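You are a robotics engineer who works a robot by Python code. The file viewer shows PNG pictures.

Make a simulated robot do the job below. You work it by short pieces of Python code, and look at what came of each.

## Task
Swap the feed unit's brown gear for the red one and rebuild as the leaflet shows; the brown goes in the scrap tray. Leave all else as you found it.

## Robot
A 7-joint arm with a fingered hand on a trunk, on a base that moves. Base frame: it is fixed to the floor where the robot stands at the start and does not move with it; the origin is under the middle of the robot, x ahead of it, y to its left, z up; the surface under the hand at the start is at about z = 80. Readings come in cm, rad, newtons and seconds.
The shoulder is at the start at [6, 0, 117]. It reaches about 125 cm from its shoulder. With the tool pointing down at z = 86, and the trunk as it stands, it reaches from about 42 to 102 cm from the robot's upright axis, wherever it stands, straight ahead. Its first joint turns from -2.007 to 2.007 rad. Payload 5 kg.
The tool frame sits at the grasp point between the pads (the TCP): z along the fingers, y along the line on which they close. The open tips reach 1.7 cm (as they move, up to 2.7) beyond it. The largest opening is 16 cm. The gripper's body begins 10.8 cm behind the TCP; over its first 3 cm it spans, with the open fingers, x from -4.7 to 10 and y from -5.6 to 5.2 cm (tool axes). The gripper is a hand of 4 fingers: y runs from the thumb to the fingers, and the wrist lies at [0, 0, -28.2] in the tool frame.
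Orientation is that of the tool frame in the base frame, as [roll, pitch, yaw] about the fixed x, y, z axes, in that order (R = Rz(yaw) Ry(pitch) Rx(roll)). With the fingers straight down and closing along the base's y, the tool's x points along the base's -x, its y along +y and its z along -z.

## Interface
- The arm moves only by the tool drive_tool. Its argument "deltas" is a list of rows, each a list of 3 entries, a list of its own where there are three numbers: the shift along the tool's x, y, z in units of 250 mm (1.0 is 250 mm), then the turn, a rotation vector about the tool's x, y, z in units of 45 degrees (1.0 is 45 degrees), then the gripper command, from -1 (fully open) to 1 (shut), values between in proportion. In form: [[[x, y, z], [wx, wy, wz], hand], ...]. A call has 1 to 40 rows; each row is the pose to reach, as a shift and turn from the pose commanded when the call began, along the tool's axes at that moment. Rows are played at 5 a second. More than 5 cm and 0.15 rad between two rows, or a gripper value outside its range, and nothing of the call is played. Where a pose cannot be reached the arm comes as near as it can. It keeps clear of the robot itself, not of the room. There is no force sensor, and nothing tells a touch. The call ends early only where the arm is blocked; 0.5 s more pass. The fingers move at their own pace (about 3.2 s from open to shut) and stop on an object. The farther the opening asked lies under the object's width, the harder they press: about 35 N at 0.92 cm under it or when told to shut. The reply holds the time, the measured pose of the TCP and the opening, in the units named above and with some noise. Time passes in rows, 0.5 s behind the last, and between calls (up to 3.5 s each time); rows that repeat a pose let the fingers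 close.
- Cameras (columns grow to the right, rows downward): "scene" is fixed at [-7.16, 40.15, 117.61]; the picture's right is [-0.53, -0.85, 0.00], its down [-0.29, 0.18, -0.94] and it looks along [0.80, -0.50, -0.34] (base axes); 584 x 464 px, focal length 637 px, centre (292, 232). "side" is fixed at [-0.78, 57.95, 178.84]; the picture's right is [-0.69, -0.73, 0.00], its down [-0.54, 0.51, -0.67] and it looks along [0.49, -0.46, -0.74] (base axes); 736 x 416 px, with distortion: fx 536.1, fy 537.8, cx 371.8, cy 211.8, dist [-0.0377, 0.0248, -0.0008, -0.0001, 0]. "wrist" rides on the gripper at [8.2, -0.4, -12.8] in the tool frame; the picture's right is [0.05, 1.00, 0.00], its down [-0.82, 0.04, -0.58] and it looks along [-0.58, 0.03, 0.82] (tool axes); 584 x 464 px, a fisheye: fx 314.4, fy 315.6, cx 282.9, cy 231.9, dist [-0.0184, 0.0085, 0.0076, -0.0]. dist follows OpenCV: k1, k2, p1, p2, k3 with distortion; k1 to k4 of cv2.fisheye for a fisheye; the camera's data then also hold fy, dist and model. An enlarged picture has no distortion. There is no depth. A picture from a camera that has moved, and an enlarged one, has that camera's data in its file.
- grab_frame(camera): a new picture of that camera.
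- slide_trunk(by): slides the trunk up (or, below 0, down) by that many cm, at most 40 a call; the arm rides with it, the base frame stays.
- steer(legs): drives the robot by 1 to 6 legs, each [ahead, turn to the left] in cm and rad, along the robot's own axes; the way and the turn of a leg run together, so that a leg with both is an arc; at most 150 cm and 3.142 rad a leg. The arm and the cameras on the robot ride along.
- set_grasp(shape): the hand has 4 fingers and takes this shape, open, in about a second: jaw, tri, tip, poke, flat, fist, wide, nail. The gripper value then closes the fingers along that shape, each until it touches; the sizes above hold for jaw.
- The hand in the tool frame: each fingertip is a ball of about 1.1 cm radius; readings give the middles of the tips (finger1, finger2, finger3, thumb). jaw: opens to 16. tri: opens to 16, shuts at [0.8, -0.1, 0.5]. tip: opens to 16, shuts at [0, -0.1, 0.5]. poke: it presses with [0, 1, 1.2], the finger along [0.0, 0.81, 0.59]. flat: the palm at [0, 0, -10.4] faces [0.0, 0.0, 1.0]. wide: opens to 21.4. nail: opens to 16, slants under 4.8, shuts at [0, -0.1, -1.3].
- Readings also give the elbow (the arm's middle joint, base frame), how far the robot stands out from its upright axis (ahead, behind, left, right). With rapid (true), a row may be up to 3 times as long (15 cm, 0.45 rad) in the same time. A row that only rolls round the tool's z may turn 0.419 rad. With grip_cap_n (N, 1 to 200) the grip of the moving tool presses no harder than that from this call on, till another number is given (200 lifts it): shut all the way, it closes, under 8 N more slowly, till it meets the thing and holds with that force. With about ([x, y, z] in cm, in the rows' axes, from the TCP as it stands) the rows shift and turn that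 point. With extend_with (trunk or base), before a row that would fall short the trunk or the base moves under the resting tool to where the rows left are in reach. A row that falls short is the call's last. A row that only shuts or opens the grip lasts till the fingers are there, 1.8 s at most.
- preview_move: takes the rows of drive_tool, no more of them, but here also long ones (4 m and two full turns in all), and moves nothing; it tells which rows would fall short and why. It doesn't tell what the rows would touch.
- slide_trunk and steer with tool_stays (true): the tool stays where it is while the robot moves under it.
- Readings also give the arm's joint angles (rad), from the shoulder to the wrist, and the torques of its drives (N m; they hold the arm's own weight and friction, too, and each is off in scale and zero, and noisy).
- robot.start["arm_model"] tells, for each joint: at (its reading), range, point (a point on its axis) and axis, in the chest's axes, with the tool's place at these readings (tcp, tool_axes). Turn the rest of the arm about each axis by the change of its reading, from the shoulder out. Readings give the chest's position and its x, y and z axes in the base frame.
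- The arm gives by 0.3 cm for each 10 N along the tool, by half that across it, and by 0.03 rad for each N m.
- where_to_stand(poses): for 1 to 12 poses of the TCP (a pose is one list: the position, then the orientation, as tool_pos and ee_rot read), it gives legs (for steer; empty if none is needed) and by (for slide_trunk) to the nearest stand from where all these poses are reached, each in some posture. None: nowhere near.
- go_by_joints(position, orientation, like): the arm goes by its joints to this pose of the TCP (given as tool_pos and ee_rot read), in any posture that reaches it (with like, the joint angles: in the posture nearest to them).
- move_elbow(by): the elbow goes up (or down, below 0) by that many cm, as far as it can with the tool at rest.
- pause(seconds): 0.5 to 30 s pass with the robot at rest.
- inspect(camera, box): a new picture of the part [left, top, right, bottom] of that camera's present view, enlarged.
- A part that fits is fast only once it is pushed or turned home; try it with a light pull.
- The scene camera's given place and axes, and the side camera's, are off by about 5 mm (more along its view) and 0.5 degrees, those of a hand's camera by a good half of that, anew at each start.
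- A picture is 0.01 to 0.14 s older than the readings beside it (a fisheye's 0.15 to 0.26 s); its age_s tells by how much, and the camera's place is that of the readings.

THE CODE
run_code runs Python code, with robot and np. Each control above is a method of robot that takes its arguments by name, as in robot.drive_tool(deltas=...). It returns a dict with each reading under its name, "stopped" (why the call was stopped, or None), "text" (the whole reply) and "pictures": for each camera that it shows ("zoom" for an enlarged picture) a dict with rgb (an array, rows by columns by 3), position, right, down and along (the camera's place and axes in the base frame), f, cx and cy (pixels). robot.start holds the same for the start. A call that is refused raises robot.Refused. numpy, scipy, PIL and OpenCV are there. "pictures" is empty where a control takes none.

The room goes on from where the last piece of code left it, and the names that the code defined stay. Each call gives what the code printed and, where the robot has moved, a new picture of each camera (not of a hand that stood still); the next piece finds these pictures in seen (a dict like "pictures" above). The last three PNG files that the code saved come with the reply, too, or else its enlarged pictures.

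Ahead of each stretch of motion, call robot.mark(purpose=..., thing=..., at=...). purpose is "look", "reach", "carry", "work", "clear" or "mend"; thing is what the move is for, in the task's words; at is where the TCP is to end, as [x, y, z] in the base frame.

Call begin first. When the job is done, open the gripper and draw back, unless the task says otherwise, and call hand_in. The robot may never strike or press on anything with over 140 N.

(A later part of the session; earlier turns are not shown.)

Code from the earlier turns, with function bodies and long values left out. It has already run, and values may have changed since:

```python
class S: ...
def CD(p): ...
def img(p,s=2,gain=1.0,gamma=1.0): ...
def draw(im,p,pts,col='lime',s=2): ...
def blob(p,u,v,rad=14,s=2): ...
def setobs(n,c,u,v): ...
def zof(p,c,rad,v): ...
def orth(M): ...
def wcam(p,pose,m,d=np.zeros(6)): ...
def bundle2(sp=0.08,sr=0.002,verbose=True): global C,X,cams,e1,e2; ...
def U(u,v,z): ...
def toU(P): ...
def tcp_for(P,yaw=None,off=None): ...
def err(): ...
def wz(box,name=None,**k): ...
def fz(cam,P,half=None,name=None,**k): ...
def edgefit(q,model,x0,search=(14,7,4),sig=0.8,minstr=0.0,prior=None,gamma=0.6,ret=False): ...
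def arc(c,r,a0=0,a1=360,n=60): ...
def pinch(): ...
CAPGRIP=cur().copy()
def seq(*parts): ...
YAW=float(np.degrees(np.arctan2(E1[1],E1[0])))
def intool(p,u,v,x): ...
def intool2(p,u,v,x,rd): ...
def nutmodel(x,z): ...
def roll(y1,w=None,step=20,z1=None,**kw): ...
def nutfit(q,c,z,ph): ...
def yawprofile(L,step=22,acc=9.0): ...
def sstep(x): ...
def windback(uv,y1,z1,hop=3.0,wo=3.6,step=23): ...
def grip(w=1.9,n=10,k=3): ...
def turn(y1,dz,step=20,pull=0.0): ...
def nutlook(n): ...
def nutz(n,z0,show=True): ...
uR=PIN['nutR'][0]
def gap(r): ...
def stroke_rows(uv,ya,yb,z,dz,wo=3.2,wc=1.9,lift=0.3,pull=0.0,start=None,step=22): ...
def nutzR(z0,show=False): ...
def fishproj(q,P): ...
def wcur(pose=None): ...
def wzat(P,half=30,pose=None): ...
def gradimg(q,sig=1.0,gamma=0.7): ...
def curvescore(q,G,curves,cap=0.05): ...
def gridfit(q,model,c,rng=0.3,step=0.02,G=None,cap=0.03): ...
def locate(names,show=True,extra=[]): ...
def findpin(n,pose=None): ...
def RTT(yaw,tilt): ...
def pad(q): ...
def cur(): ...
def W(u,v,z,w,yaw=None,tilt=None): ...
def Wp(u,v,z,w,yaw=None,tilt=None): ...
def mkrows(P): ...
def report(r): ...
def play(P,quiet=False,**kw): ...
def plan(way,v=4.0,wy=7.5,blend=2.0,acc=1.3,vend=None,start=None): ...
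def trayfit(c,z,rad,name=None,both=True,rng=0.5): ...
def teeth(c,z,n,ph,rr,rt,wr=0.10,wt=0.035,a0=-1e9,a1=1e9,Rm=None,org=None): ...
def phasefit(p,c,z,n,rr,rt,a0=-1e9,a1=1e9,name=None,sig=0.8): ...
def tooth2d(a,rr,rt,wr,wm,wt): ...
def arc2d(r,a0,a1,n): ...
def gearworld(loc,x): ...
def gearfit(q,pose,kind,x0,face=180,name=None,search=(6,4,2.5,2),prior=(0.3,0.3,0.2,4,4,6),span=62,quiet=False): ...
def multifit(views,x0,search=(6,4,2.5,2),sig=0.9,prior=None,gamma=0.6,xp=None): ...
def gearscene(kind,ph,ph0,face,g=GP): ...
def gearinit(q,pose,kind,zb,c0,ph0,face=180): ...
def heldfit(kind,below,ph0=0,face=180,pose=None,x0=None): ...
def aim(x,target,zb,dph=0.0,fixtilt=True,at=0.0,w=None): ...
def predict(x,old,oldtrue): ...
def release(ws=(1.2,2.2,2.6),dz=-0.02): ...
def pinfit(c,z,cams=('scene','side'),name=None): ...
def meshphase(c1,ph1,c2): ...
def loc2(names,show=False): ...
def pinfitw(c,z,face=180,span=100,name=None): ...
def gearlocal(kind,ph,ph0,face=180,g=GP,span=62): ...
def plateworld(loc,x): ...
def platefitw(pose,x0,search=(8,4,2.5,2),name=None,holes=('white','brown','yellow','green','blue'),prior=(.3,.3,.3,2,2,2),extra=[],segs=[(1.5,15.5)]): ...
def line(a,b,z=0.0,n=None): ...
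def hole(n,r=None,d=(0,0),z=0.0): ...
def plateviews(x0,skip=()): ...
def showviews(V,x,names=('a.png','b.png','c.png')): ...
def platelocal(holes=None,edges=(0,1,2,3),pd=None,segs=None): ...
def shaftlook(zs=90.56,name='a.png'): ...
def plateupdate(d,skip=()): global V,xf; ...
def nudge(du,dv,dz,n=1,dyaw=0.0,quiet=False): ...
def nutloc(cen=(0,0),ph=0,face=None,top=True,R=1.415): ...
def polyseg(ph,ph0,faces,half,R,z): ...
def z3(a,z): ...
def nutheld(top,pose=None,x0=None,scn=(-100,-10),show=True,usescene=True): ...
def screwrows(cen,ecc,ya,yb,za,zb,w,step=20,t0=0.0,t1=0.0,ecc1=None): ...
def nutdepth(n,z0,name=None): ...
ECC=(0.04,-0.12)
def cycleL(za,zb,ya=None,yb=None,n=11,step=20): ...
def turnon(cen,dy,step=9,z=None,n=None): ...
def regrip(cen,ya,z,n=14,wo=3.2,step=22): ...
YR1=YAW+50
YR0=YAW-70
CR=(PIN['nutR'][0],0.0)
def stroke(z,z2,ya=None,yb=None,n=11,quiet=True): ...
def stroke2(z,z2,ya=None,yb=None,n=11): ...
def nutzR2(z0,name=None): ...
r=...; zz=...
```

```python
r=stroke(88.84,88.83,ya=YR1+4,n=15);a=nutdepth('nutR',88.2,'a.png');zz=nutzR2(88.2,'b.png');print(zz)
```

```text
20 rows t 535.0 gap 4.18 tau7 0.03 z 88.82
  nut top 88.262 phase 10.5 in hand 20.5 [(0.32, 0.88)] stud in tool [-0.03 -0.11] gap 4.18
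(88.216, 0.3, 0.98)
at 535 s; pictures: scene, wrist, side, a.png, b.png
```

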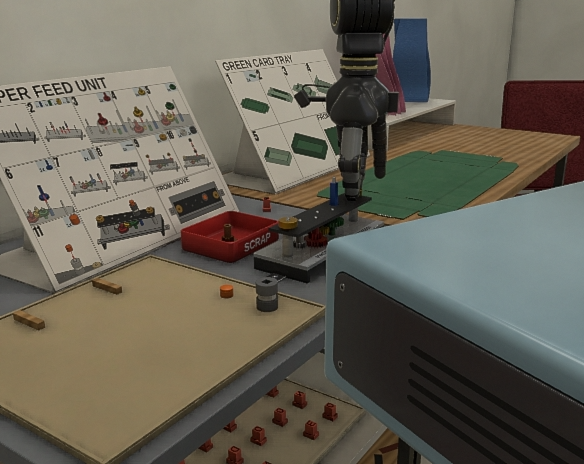

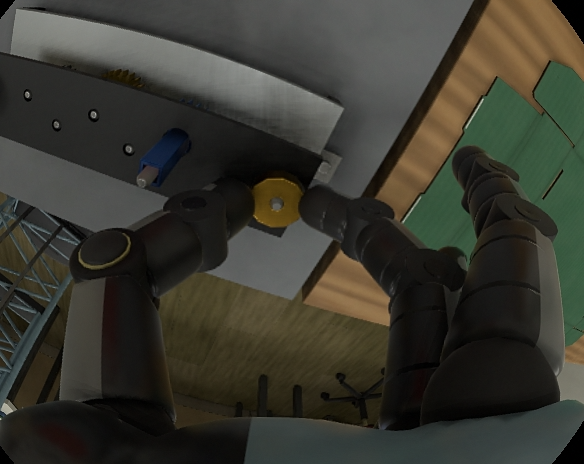

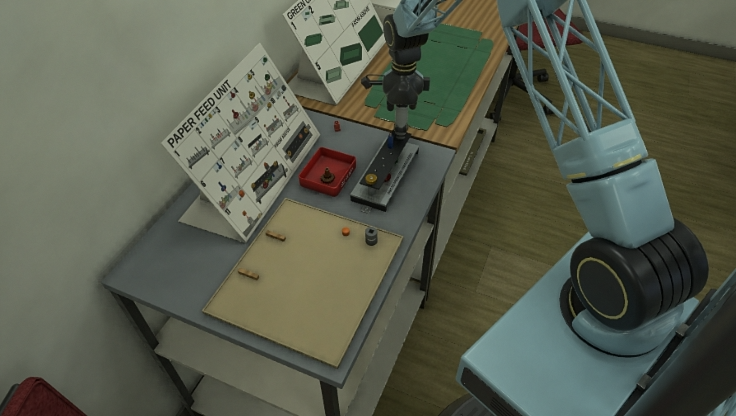

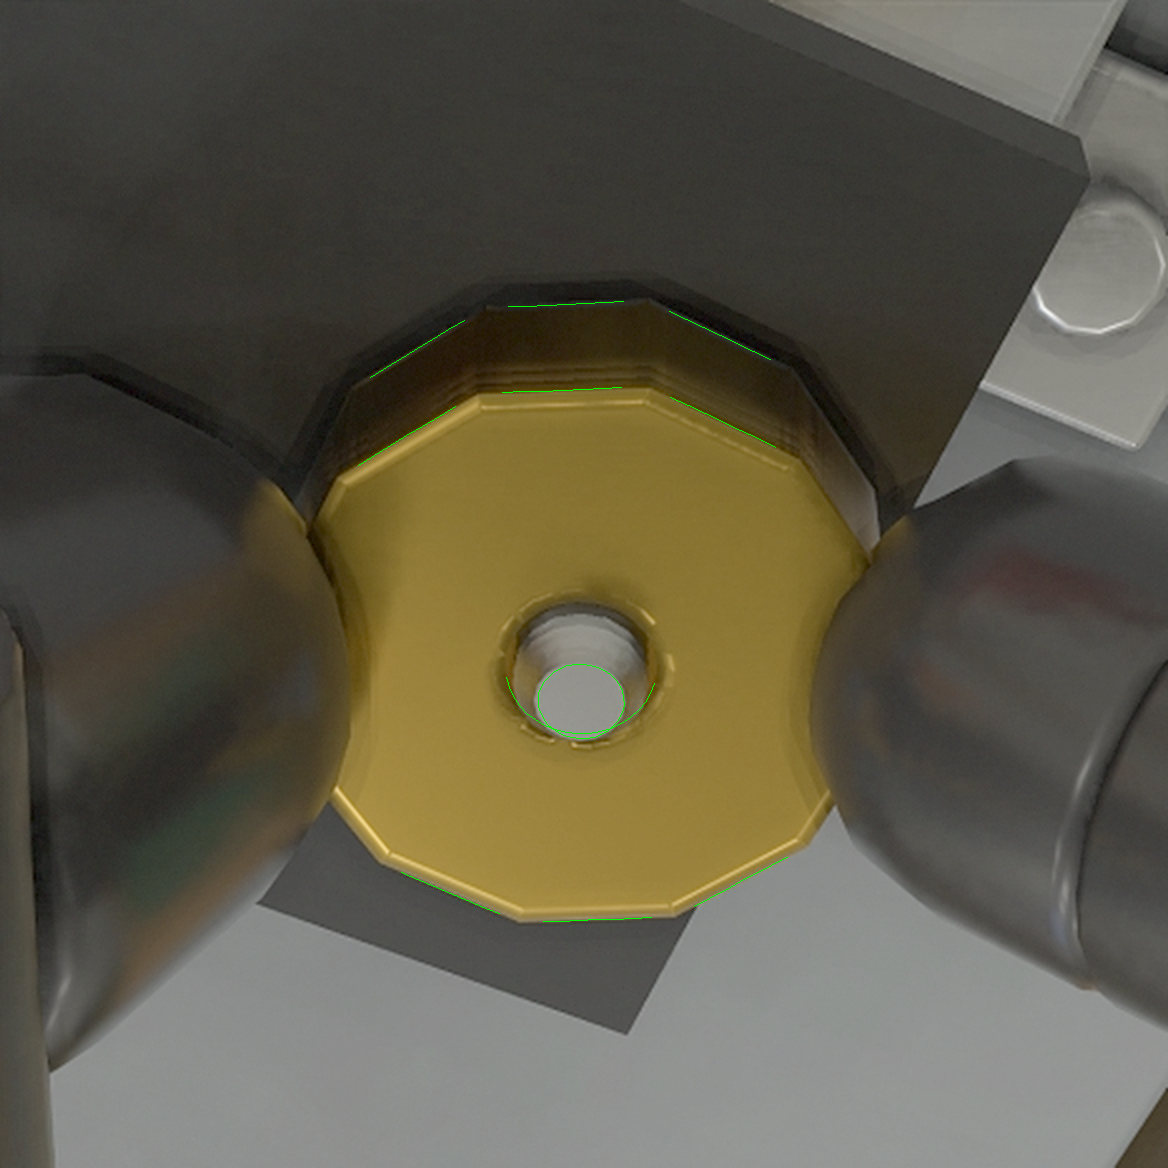

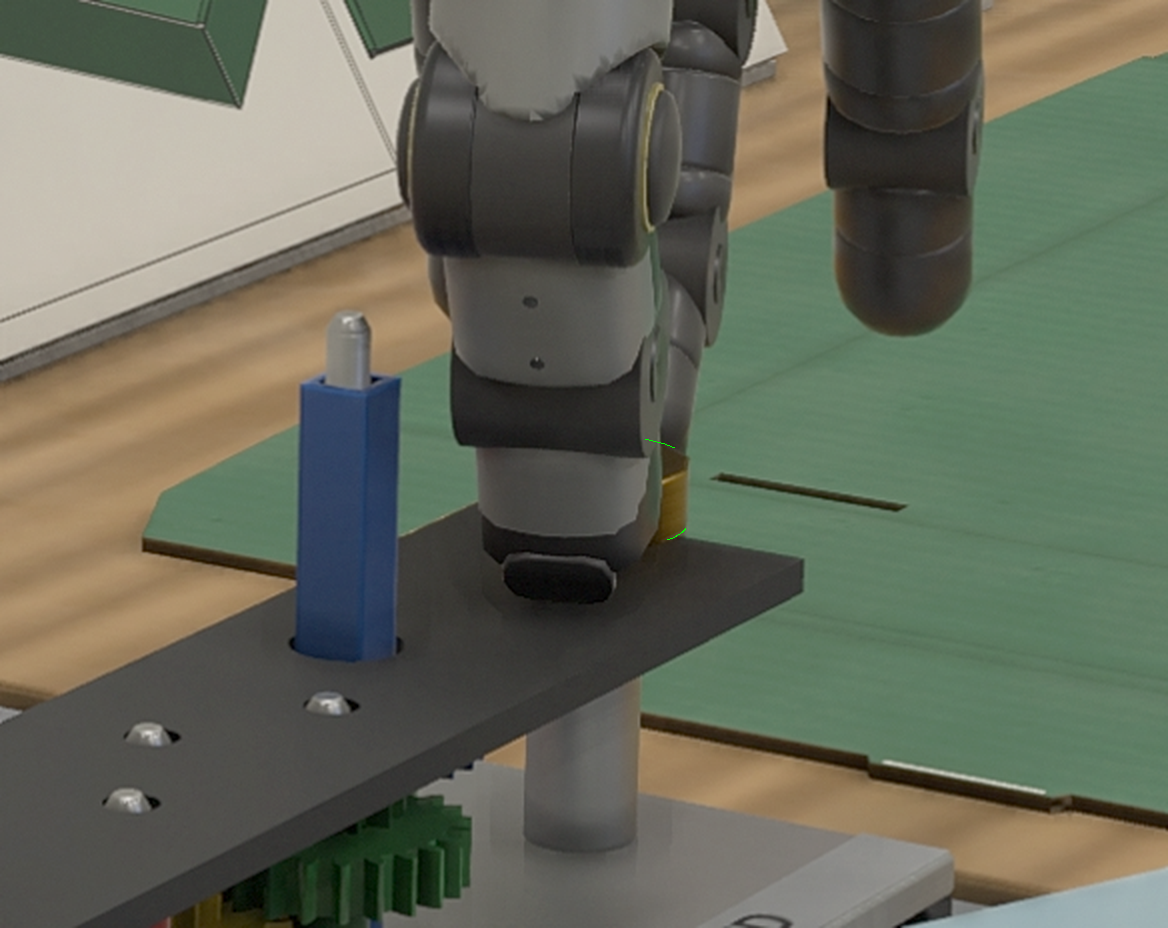

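```python
r=stroke(88.78,88.77,ya=YR1+4,n=15);a=nutdepth('nutR',88.18,'a.png');zz=nutzR2(88.18,'b.png');print(zz)
```

```text
20 rows t 541.4 gap 4.36 tau7 0.07 z 88.83
  nut top 88.117 phase 5.1 in hand 15.1 [(0.3, 0.72)] stud in tool [-0.07 -0.11] gap 4.36
(88.154, 0.62, 0.82)
at 541 s; pictures: scene, wrist, side, a.png, b.png
```

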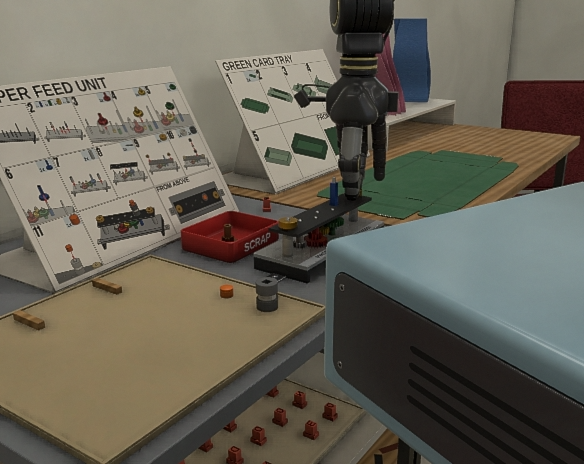

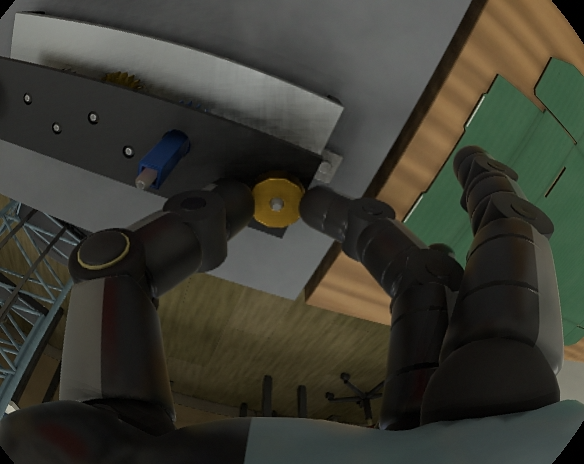

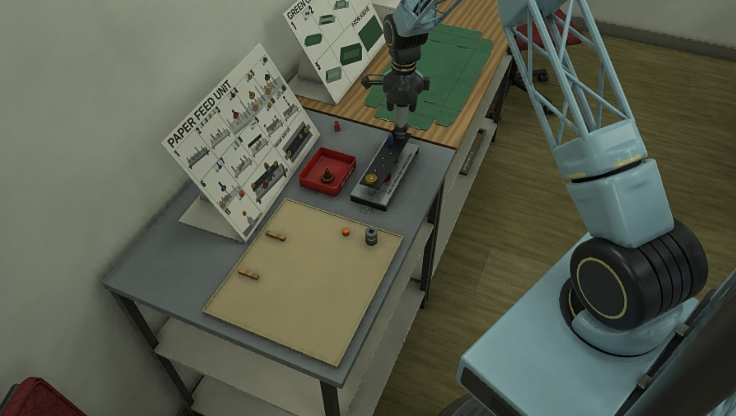

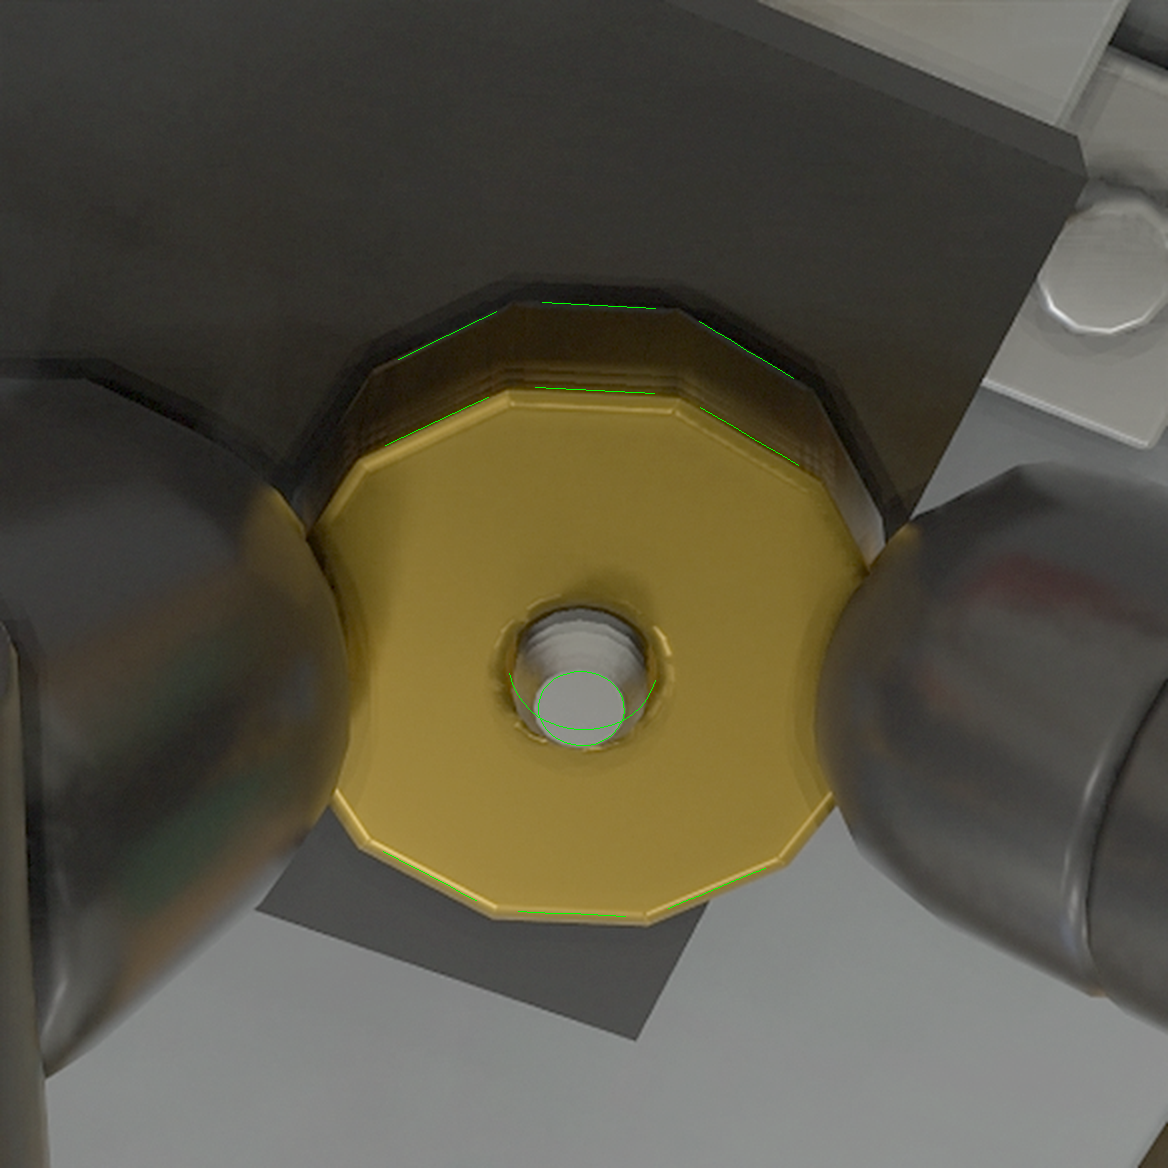

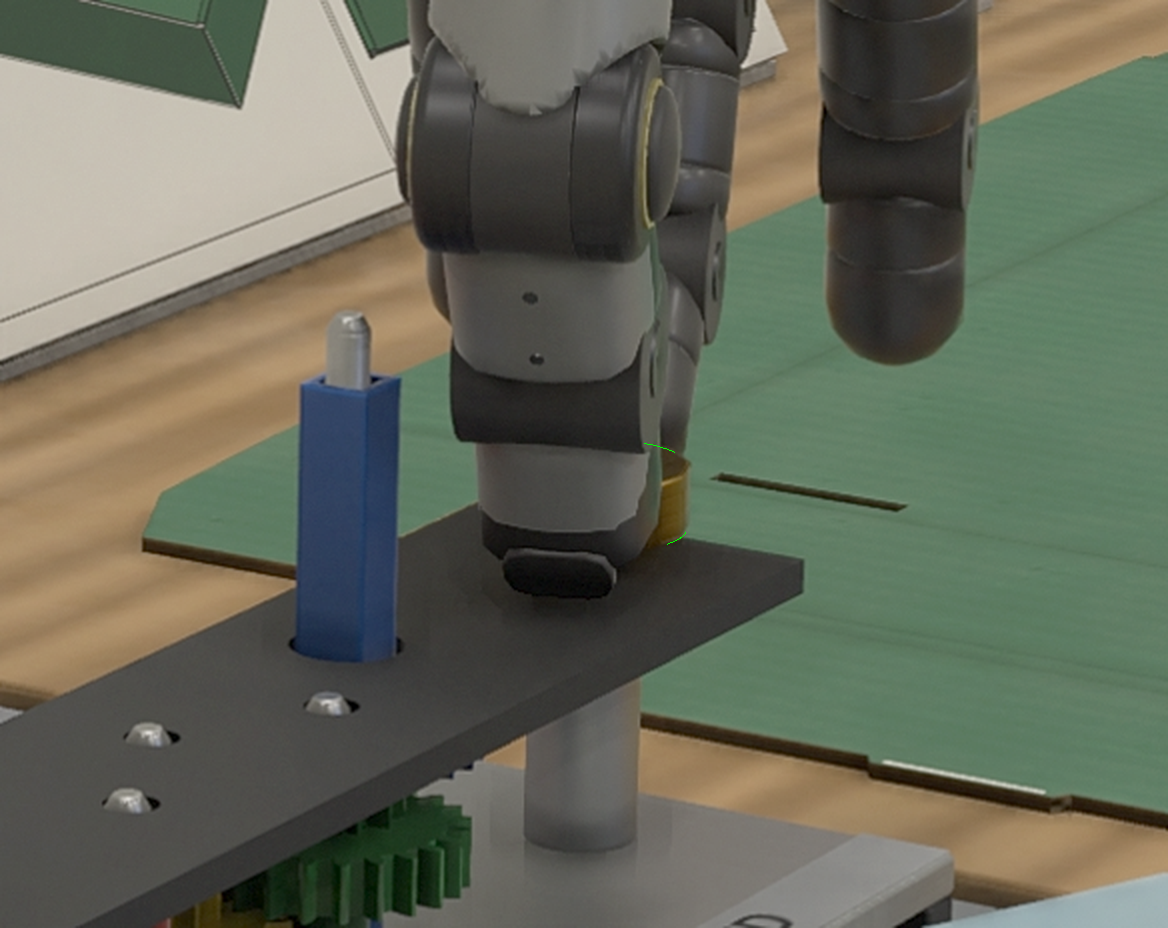

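```python
rows=regrip(CR,YR1,88.77)+screwrows(CR,ECC,YR1,YR1-40,88.77,88.77,1.9,step=10)
r=play(rows,rapid=True,grip_cap_n=15,quiet=True);print(gap(r),r['joint torques'][6])
a=nutdepth('nutR',88.17,'a.png');prev=a[2];print(nutzR(88.17))
slip=(a[2]-15.1+15)%30-15;print('slip',slip)
for k in range(4):
    if slip>6 or r['joint torques'][6]>0.3: break
    r=turnon(CR,-20,step=7);a=nutdepth('nutR',88.17,'a.png');slip=(a[2]-prev+10)%30-10;prev=a[2];print('slip',round(slip,1),'tau7',r['joint torques'][6],nutzR(88.17))
```

```text
4.17 0.19
  nut top 88.163 phase 15.3 in hand 5.3 [(0.33, 0.84)] stud in tool [ 0.06 -0.19] gap 4.17
(88.159, 0.49, 0.86)
slip -9.794883391984675
t 547.9 cmd uvz [19.526  0.111 88.77 ] yaw -10.0 tilt 0.0 w 1.9 | read-cmd [ 0.086 -0.059  0.31 ] rot [-0.001 -0.003 -0.   ] grip 2.29 tips [0.0, 1.91, 0.47] [0.0, -2.34, 0.25] tau -38.56 -11.63 None
  nut top 88.169 phase 3.8 in hand 13.8 [(0.43, 0.78)] stud in tool [ 0.07 -0.17] gap 4.25
slip 8.5 tau7 0.17 (88.16, 0.27, 0.9)
at 548 s; pictures: scene, wrist, side, a.png
```

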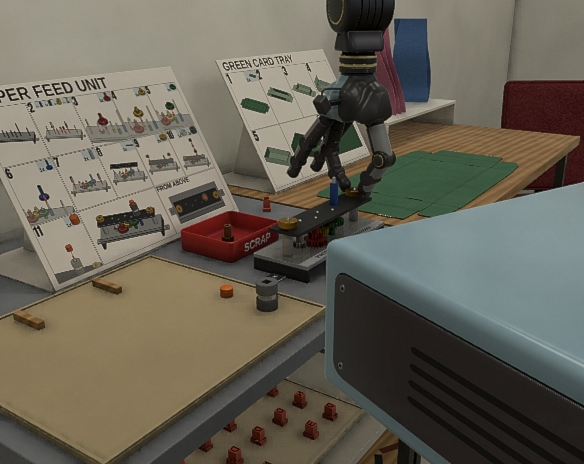

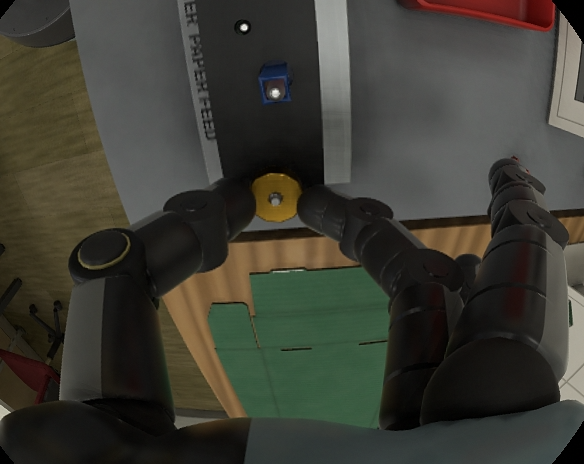

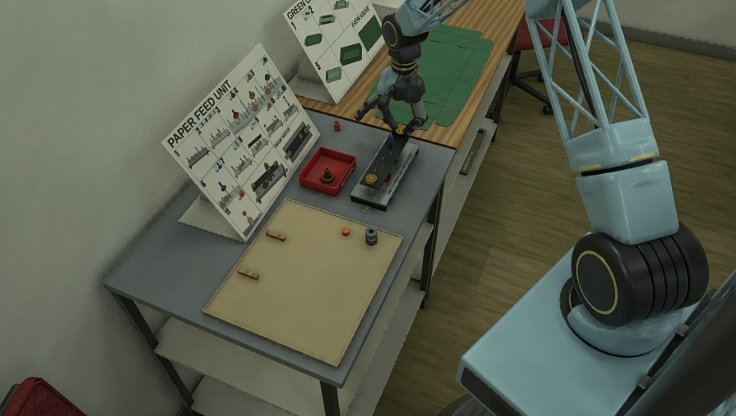

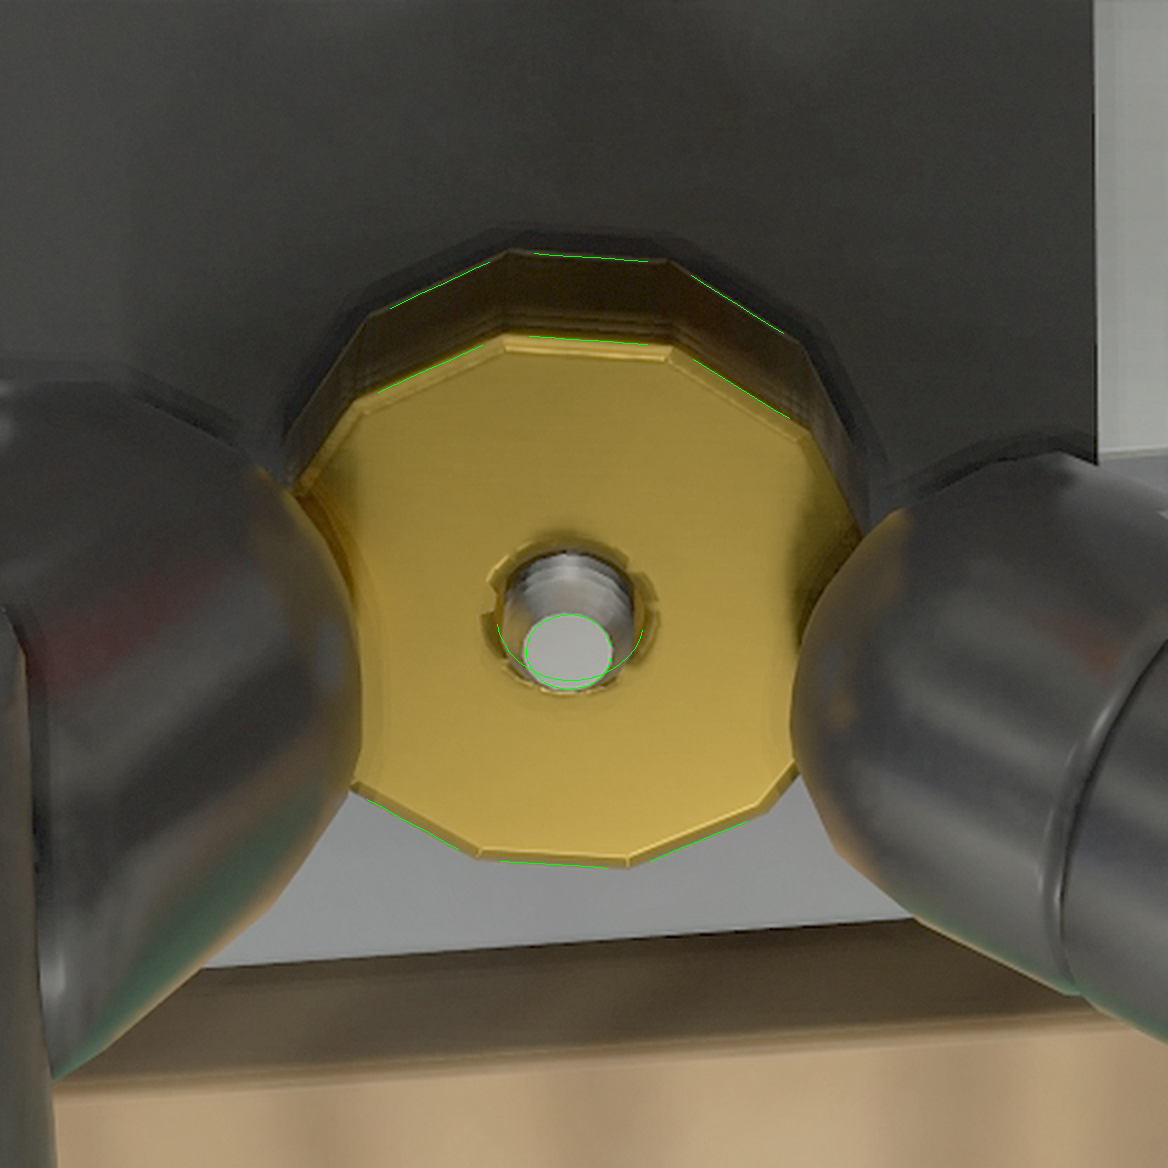

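```python
ph0=a[1]
r=turnon(CR,-20,step=7,z=88.68);a=nutdepth('nutR',88.17,'a.png');print('nut turned',round((ph0-a[1]+5)%30-5,1),'tau7',r['joint torques'][6],nutzR(88.17,True))
print([round(l[3]['joint torques'][6],2) for l in S.log[125:141]])
```

```text
t 549.0 cmd uvz [19.561  0.084 88.68 ] yaw -30.0 tilt 0.0 w 1.9 | read-cmd [ 0.045 -0.072  0.38 ] rot [-0.003  0.001  0.001] grip 2.33 tips [0.0, 1.91, 0.47] [0.0, -2.34, 0.25] tau -38.4 -11.62 None
  nut top 88.149 phase 20.9 in hand 20.9 [(0.43, 0.83)] stud in tool [ 0.   -0.18] gap 4.25
nut turned 12.9 tau7 0.37 (88.173, 0.32, 0.88)
[0.23, 0.11, 0.2, 0.27, 0.09, 0.07, 0.29, 0.15, 0.16, 0.07, 0.18, 0.17, 0.23, 0.33, 0.33, 0.01]
at 549 s; pictures: scene, wrist, side, a.png, b.png
```

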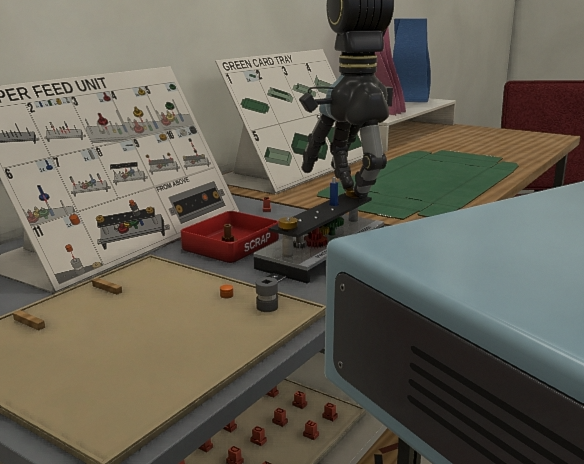

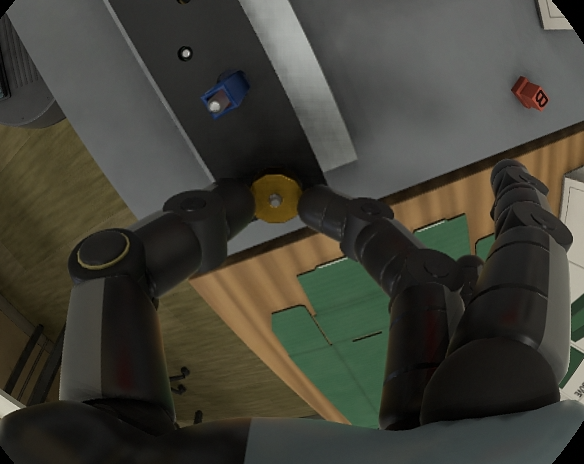

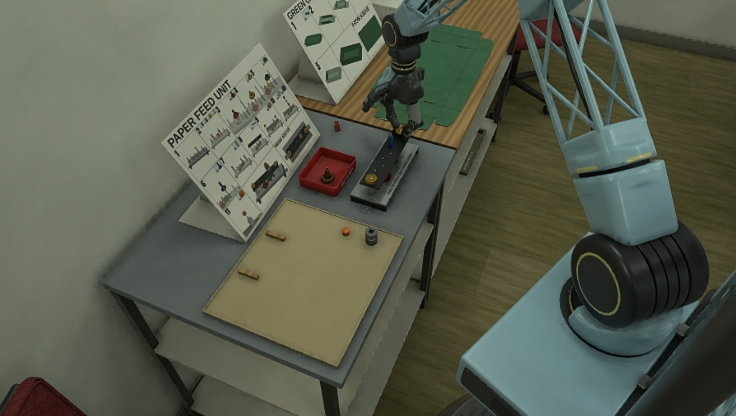

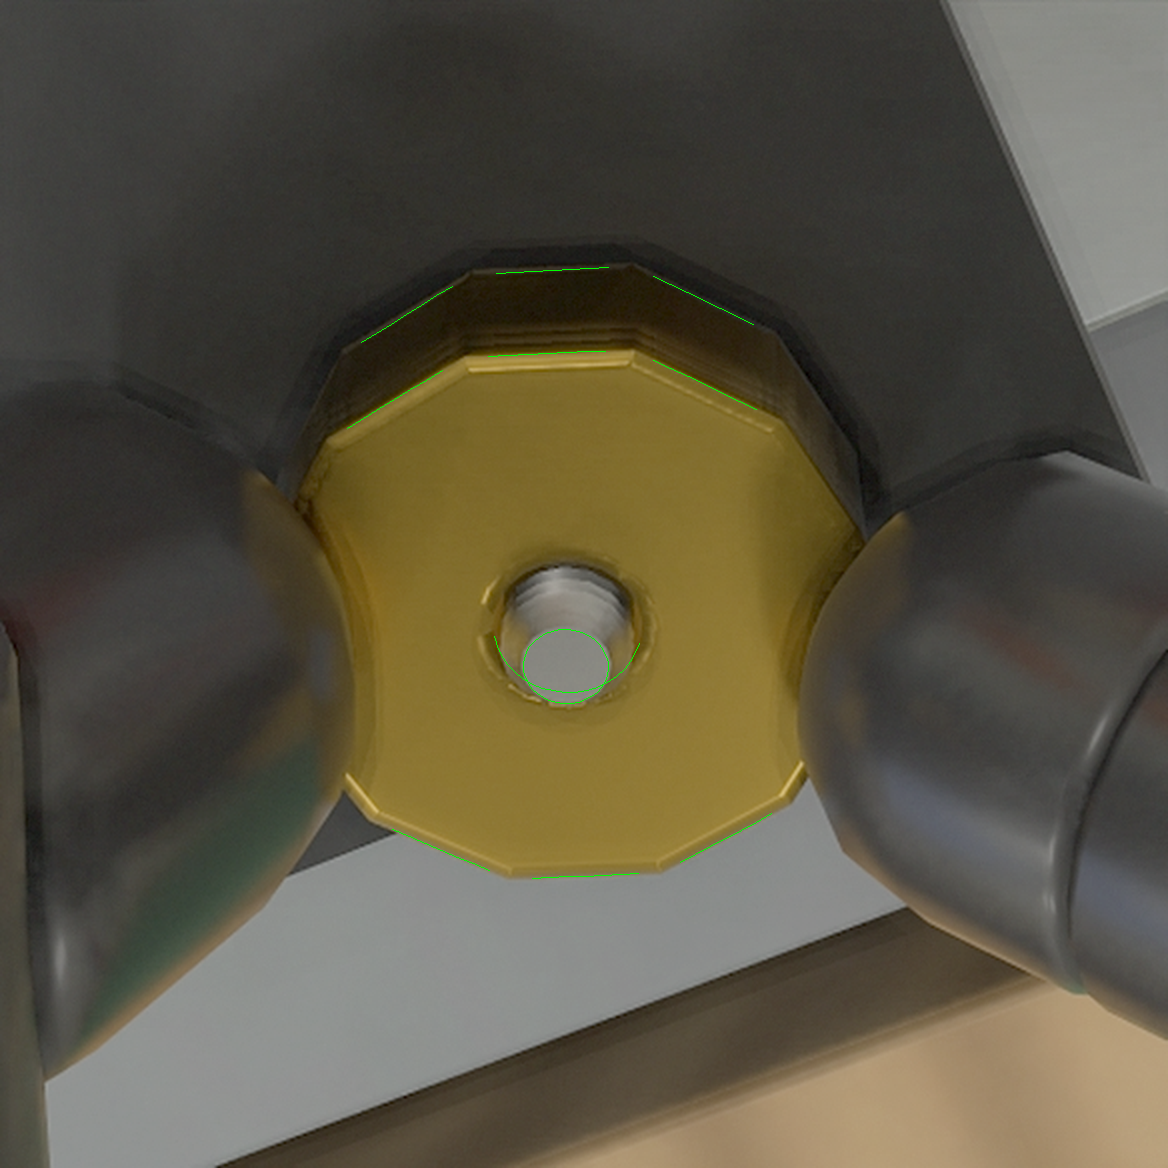

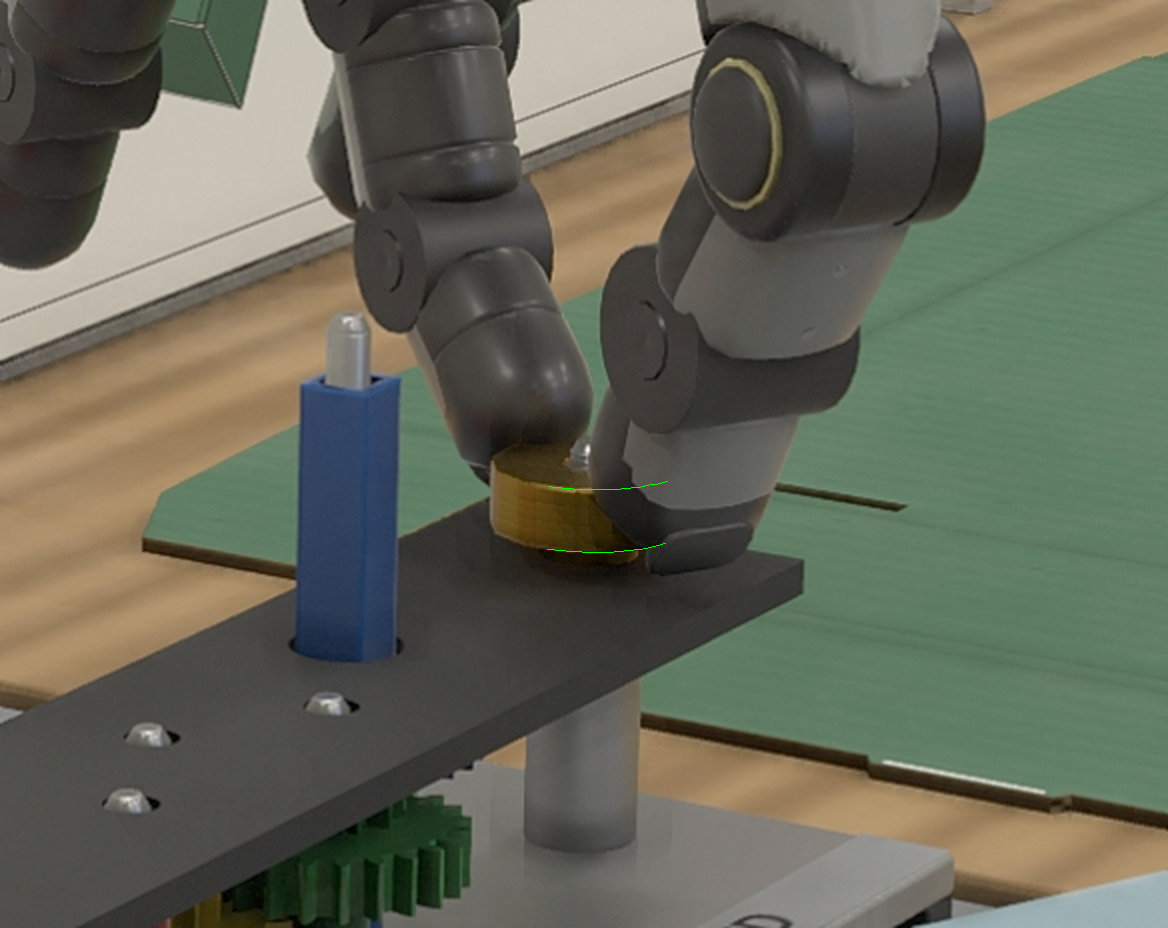

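```python
ph0=a[1]
r=turnon(CR,-20,step=7);a=nutdepth('nutR',88.17,'a.png');print('nut turned',round((ph0-a[1]+5)%30-5,1),'tau7',r['joint torques'][6],nutzR(88.17,True))
```

```text
t 550.1 cmd uvz [19.584  0.046 88.68 ] yaw -50.0 tilt 0.0 w 1.9 | read-cmd [ 0.089 -0.031  0.36 ] rot [ 0.005  0.003 -0.002] grip 2.33 tips [0.0, 1.91, 0.47] [0.0, -2.34, 0.25] tau -38.97 -12.74 None
  nut top 88.148 phase 18.5 in hand 8.5 [(0.3, 0.81)] stud in tool [ 0.29 -0.17] gap 4.25
nut turned 2.5 tau7 0.12 (88.331, 0.63, 0.72)
at 550 s; pictures: scene, wrist, side, a.png, b.png
```

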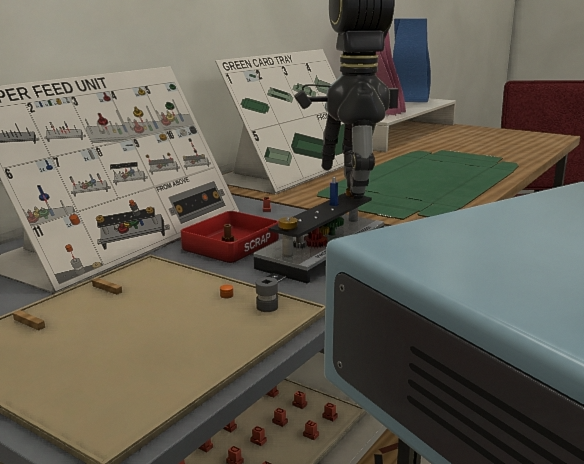

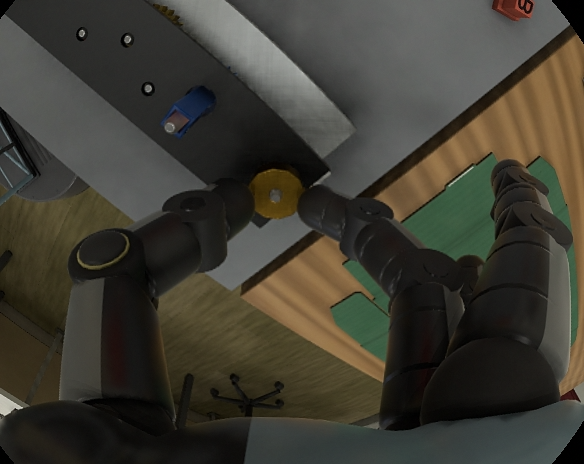

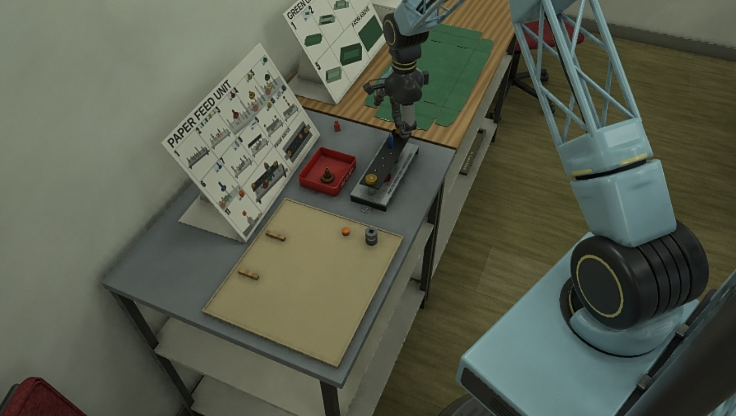

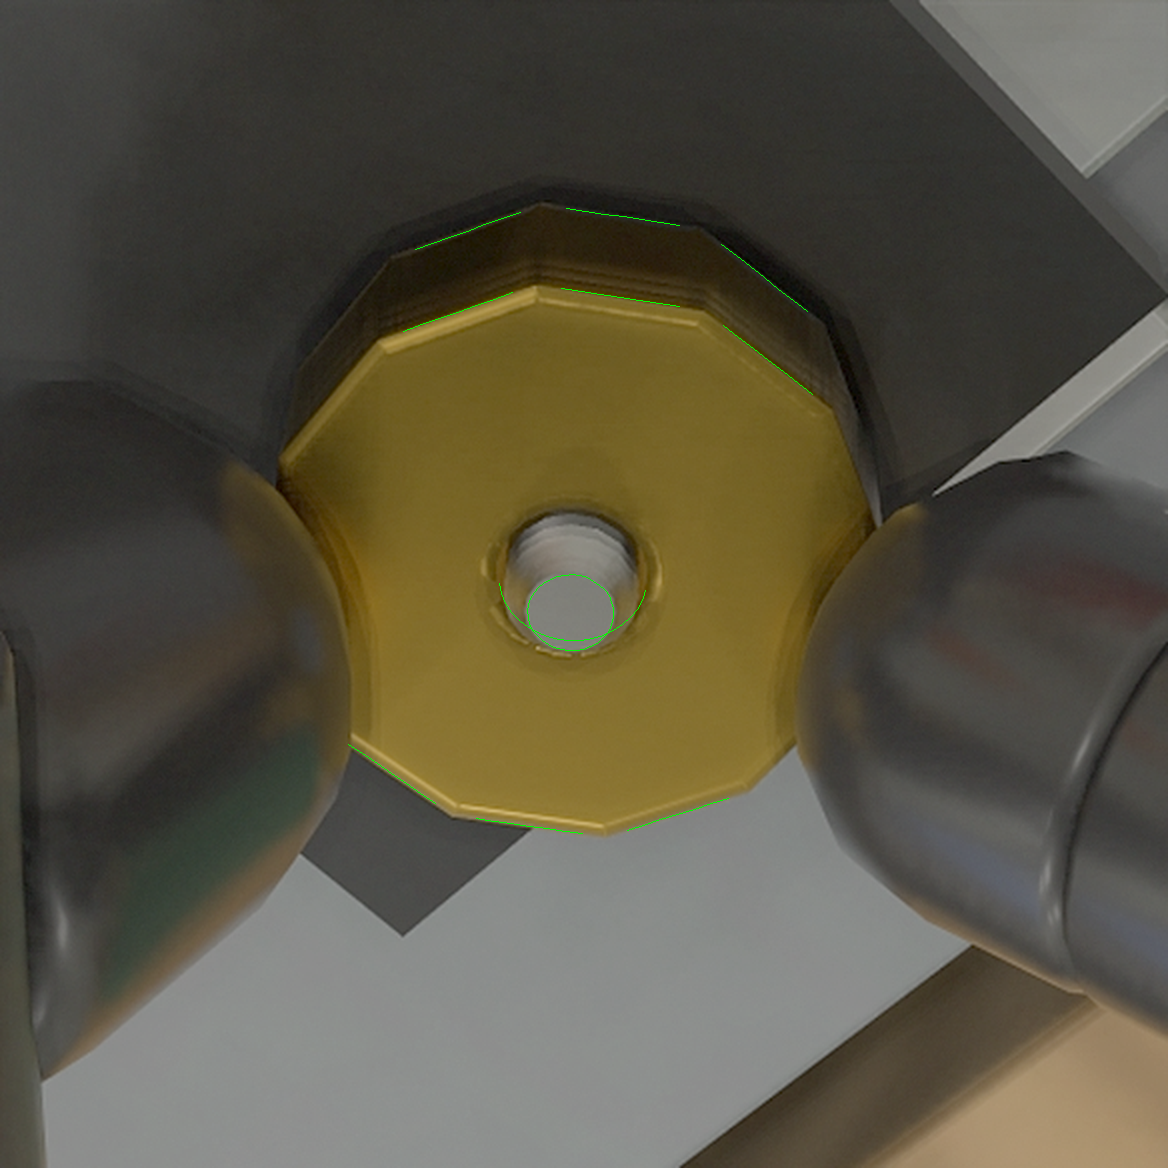

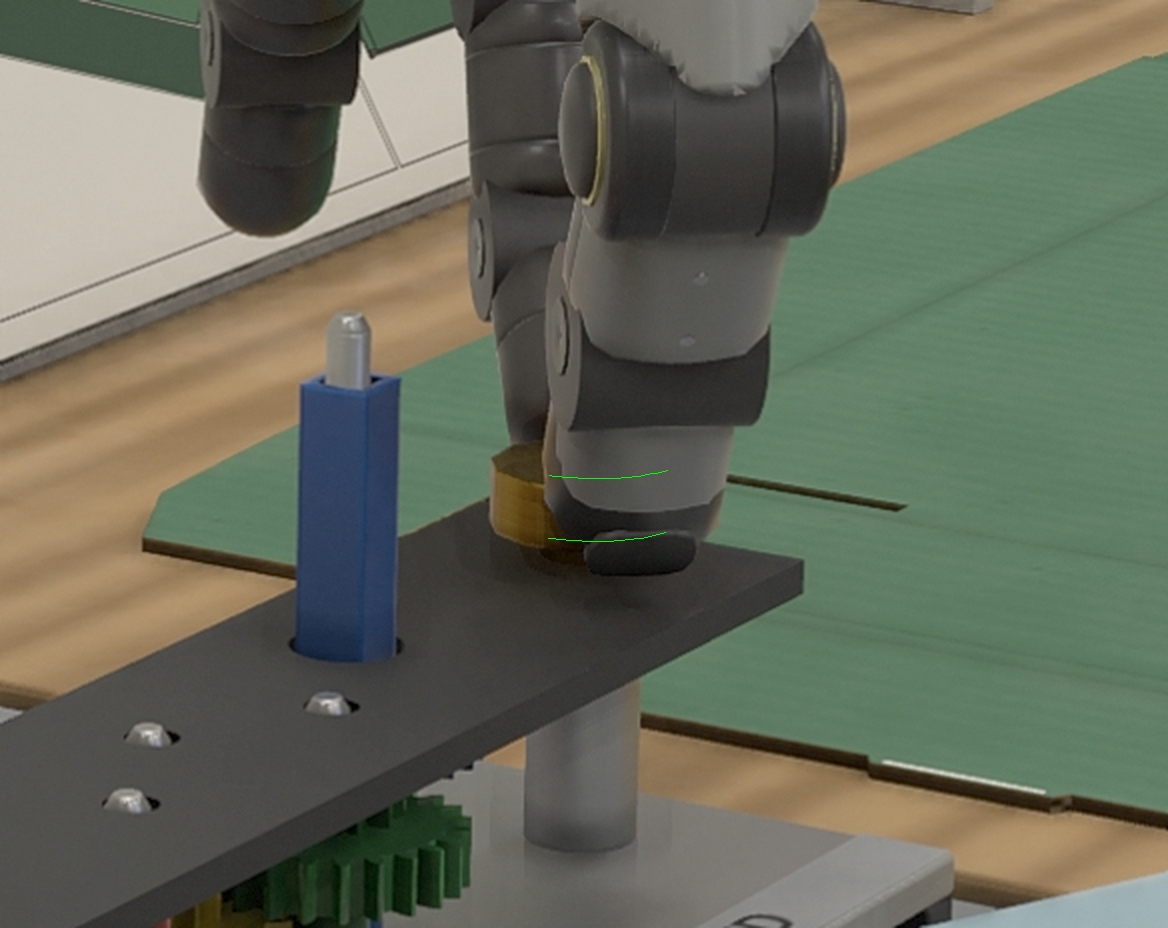

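```python
for i,(p,y,w,r_) in list(enumerate(S.log))[:22]:
    print(i,np.round(toU(p),2),round(y-YAW,1),w,round(gap(r_),2),r_['time_s'],r_['shape'])
fz('scene',U(-12.65,-5.5,82.8),name='a.png',gamma=0.7)
fz('side',U(-12.65,-5.5,82.8),name='b.png',gamma=0.7)
fz('scene',U(-12.8,1.2,81.6),name='c.png',gamma=0.7)
print(CAPGRIP)
```

```text
0 [13.97  0.46 97.5 ] 0.1 5.0 6.65 4.3 tip
1 [13.71  0.68 91.96] 0.0 3.2 5.5 6.6 tip
2 [13.9   0.67 91.96] 0.0 0.0 3.49 9.1 tip
3 [13.9   0.67 94.56] 0.0 0.0 3.49 11.9 tip
4 [-12.8    1.16  82.65] 0.0 0.0 3.49 15.3 tip
5 [-12.8    1.16  82.6 ] 0.0 3.2 5.47 17.3 tip
6 [13.91  0.66 88.65] 0.0 4.3 6.65 21.0 tip
7 [13.77  0.57 88.65] 0.0 1.8 4.69 23.1 tip
8 [13.77  0.57 94.25] 0.0 1.8 4.69 26.1 tip
9 [-12.8   -5.5   82.72] 0.0 1.8 4.69 30.2 tip
10 [-12.8   -5.5   82.75] 0.0 4.1 6.41 32.0 tip
11 [ 0.    0.   88.75] -165.0 4.0 6.41 37.7 tip
12 [ 0.    0.   88.64] -165.0 1.6 4.17 40.5 tip
13 [ 0.    0.   88.64] -15.0 1.6 2.83 43.2 tip
14 [ 0.    0.   88.43] -20.0 3.9 6.51 45.1 tip
15 [ 0.06 -0.   88.43] -23.0 1.8 5.87 47.1 tip
16 [ 0.06 -0.   88.6 ] -23.0 1.8 5.87 47.9 tip
17 [ 0.06 -0.   88.55] -23.0 3.0 5.36 50.6 tip
18 [ 0.06 -0.   88.55] -23.0 1.8 4.61 51.9 tip
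19 [ 0.03  0.   88.72] -23.0 1.9 4.42 54.5 tip
20 [ 0.03  0.   88.72] 157.0 1.9 4.36 57.7 tip
21 [ 0.03  0.   88.74] -207.0 3.2 5.45 63.9 tip
[ 73.464 -18.452  91.96  -66.644   0.   ]
at 550 s; pictures: a.png, b.png, c.png
```

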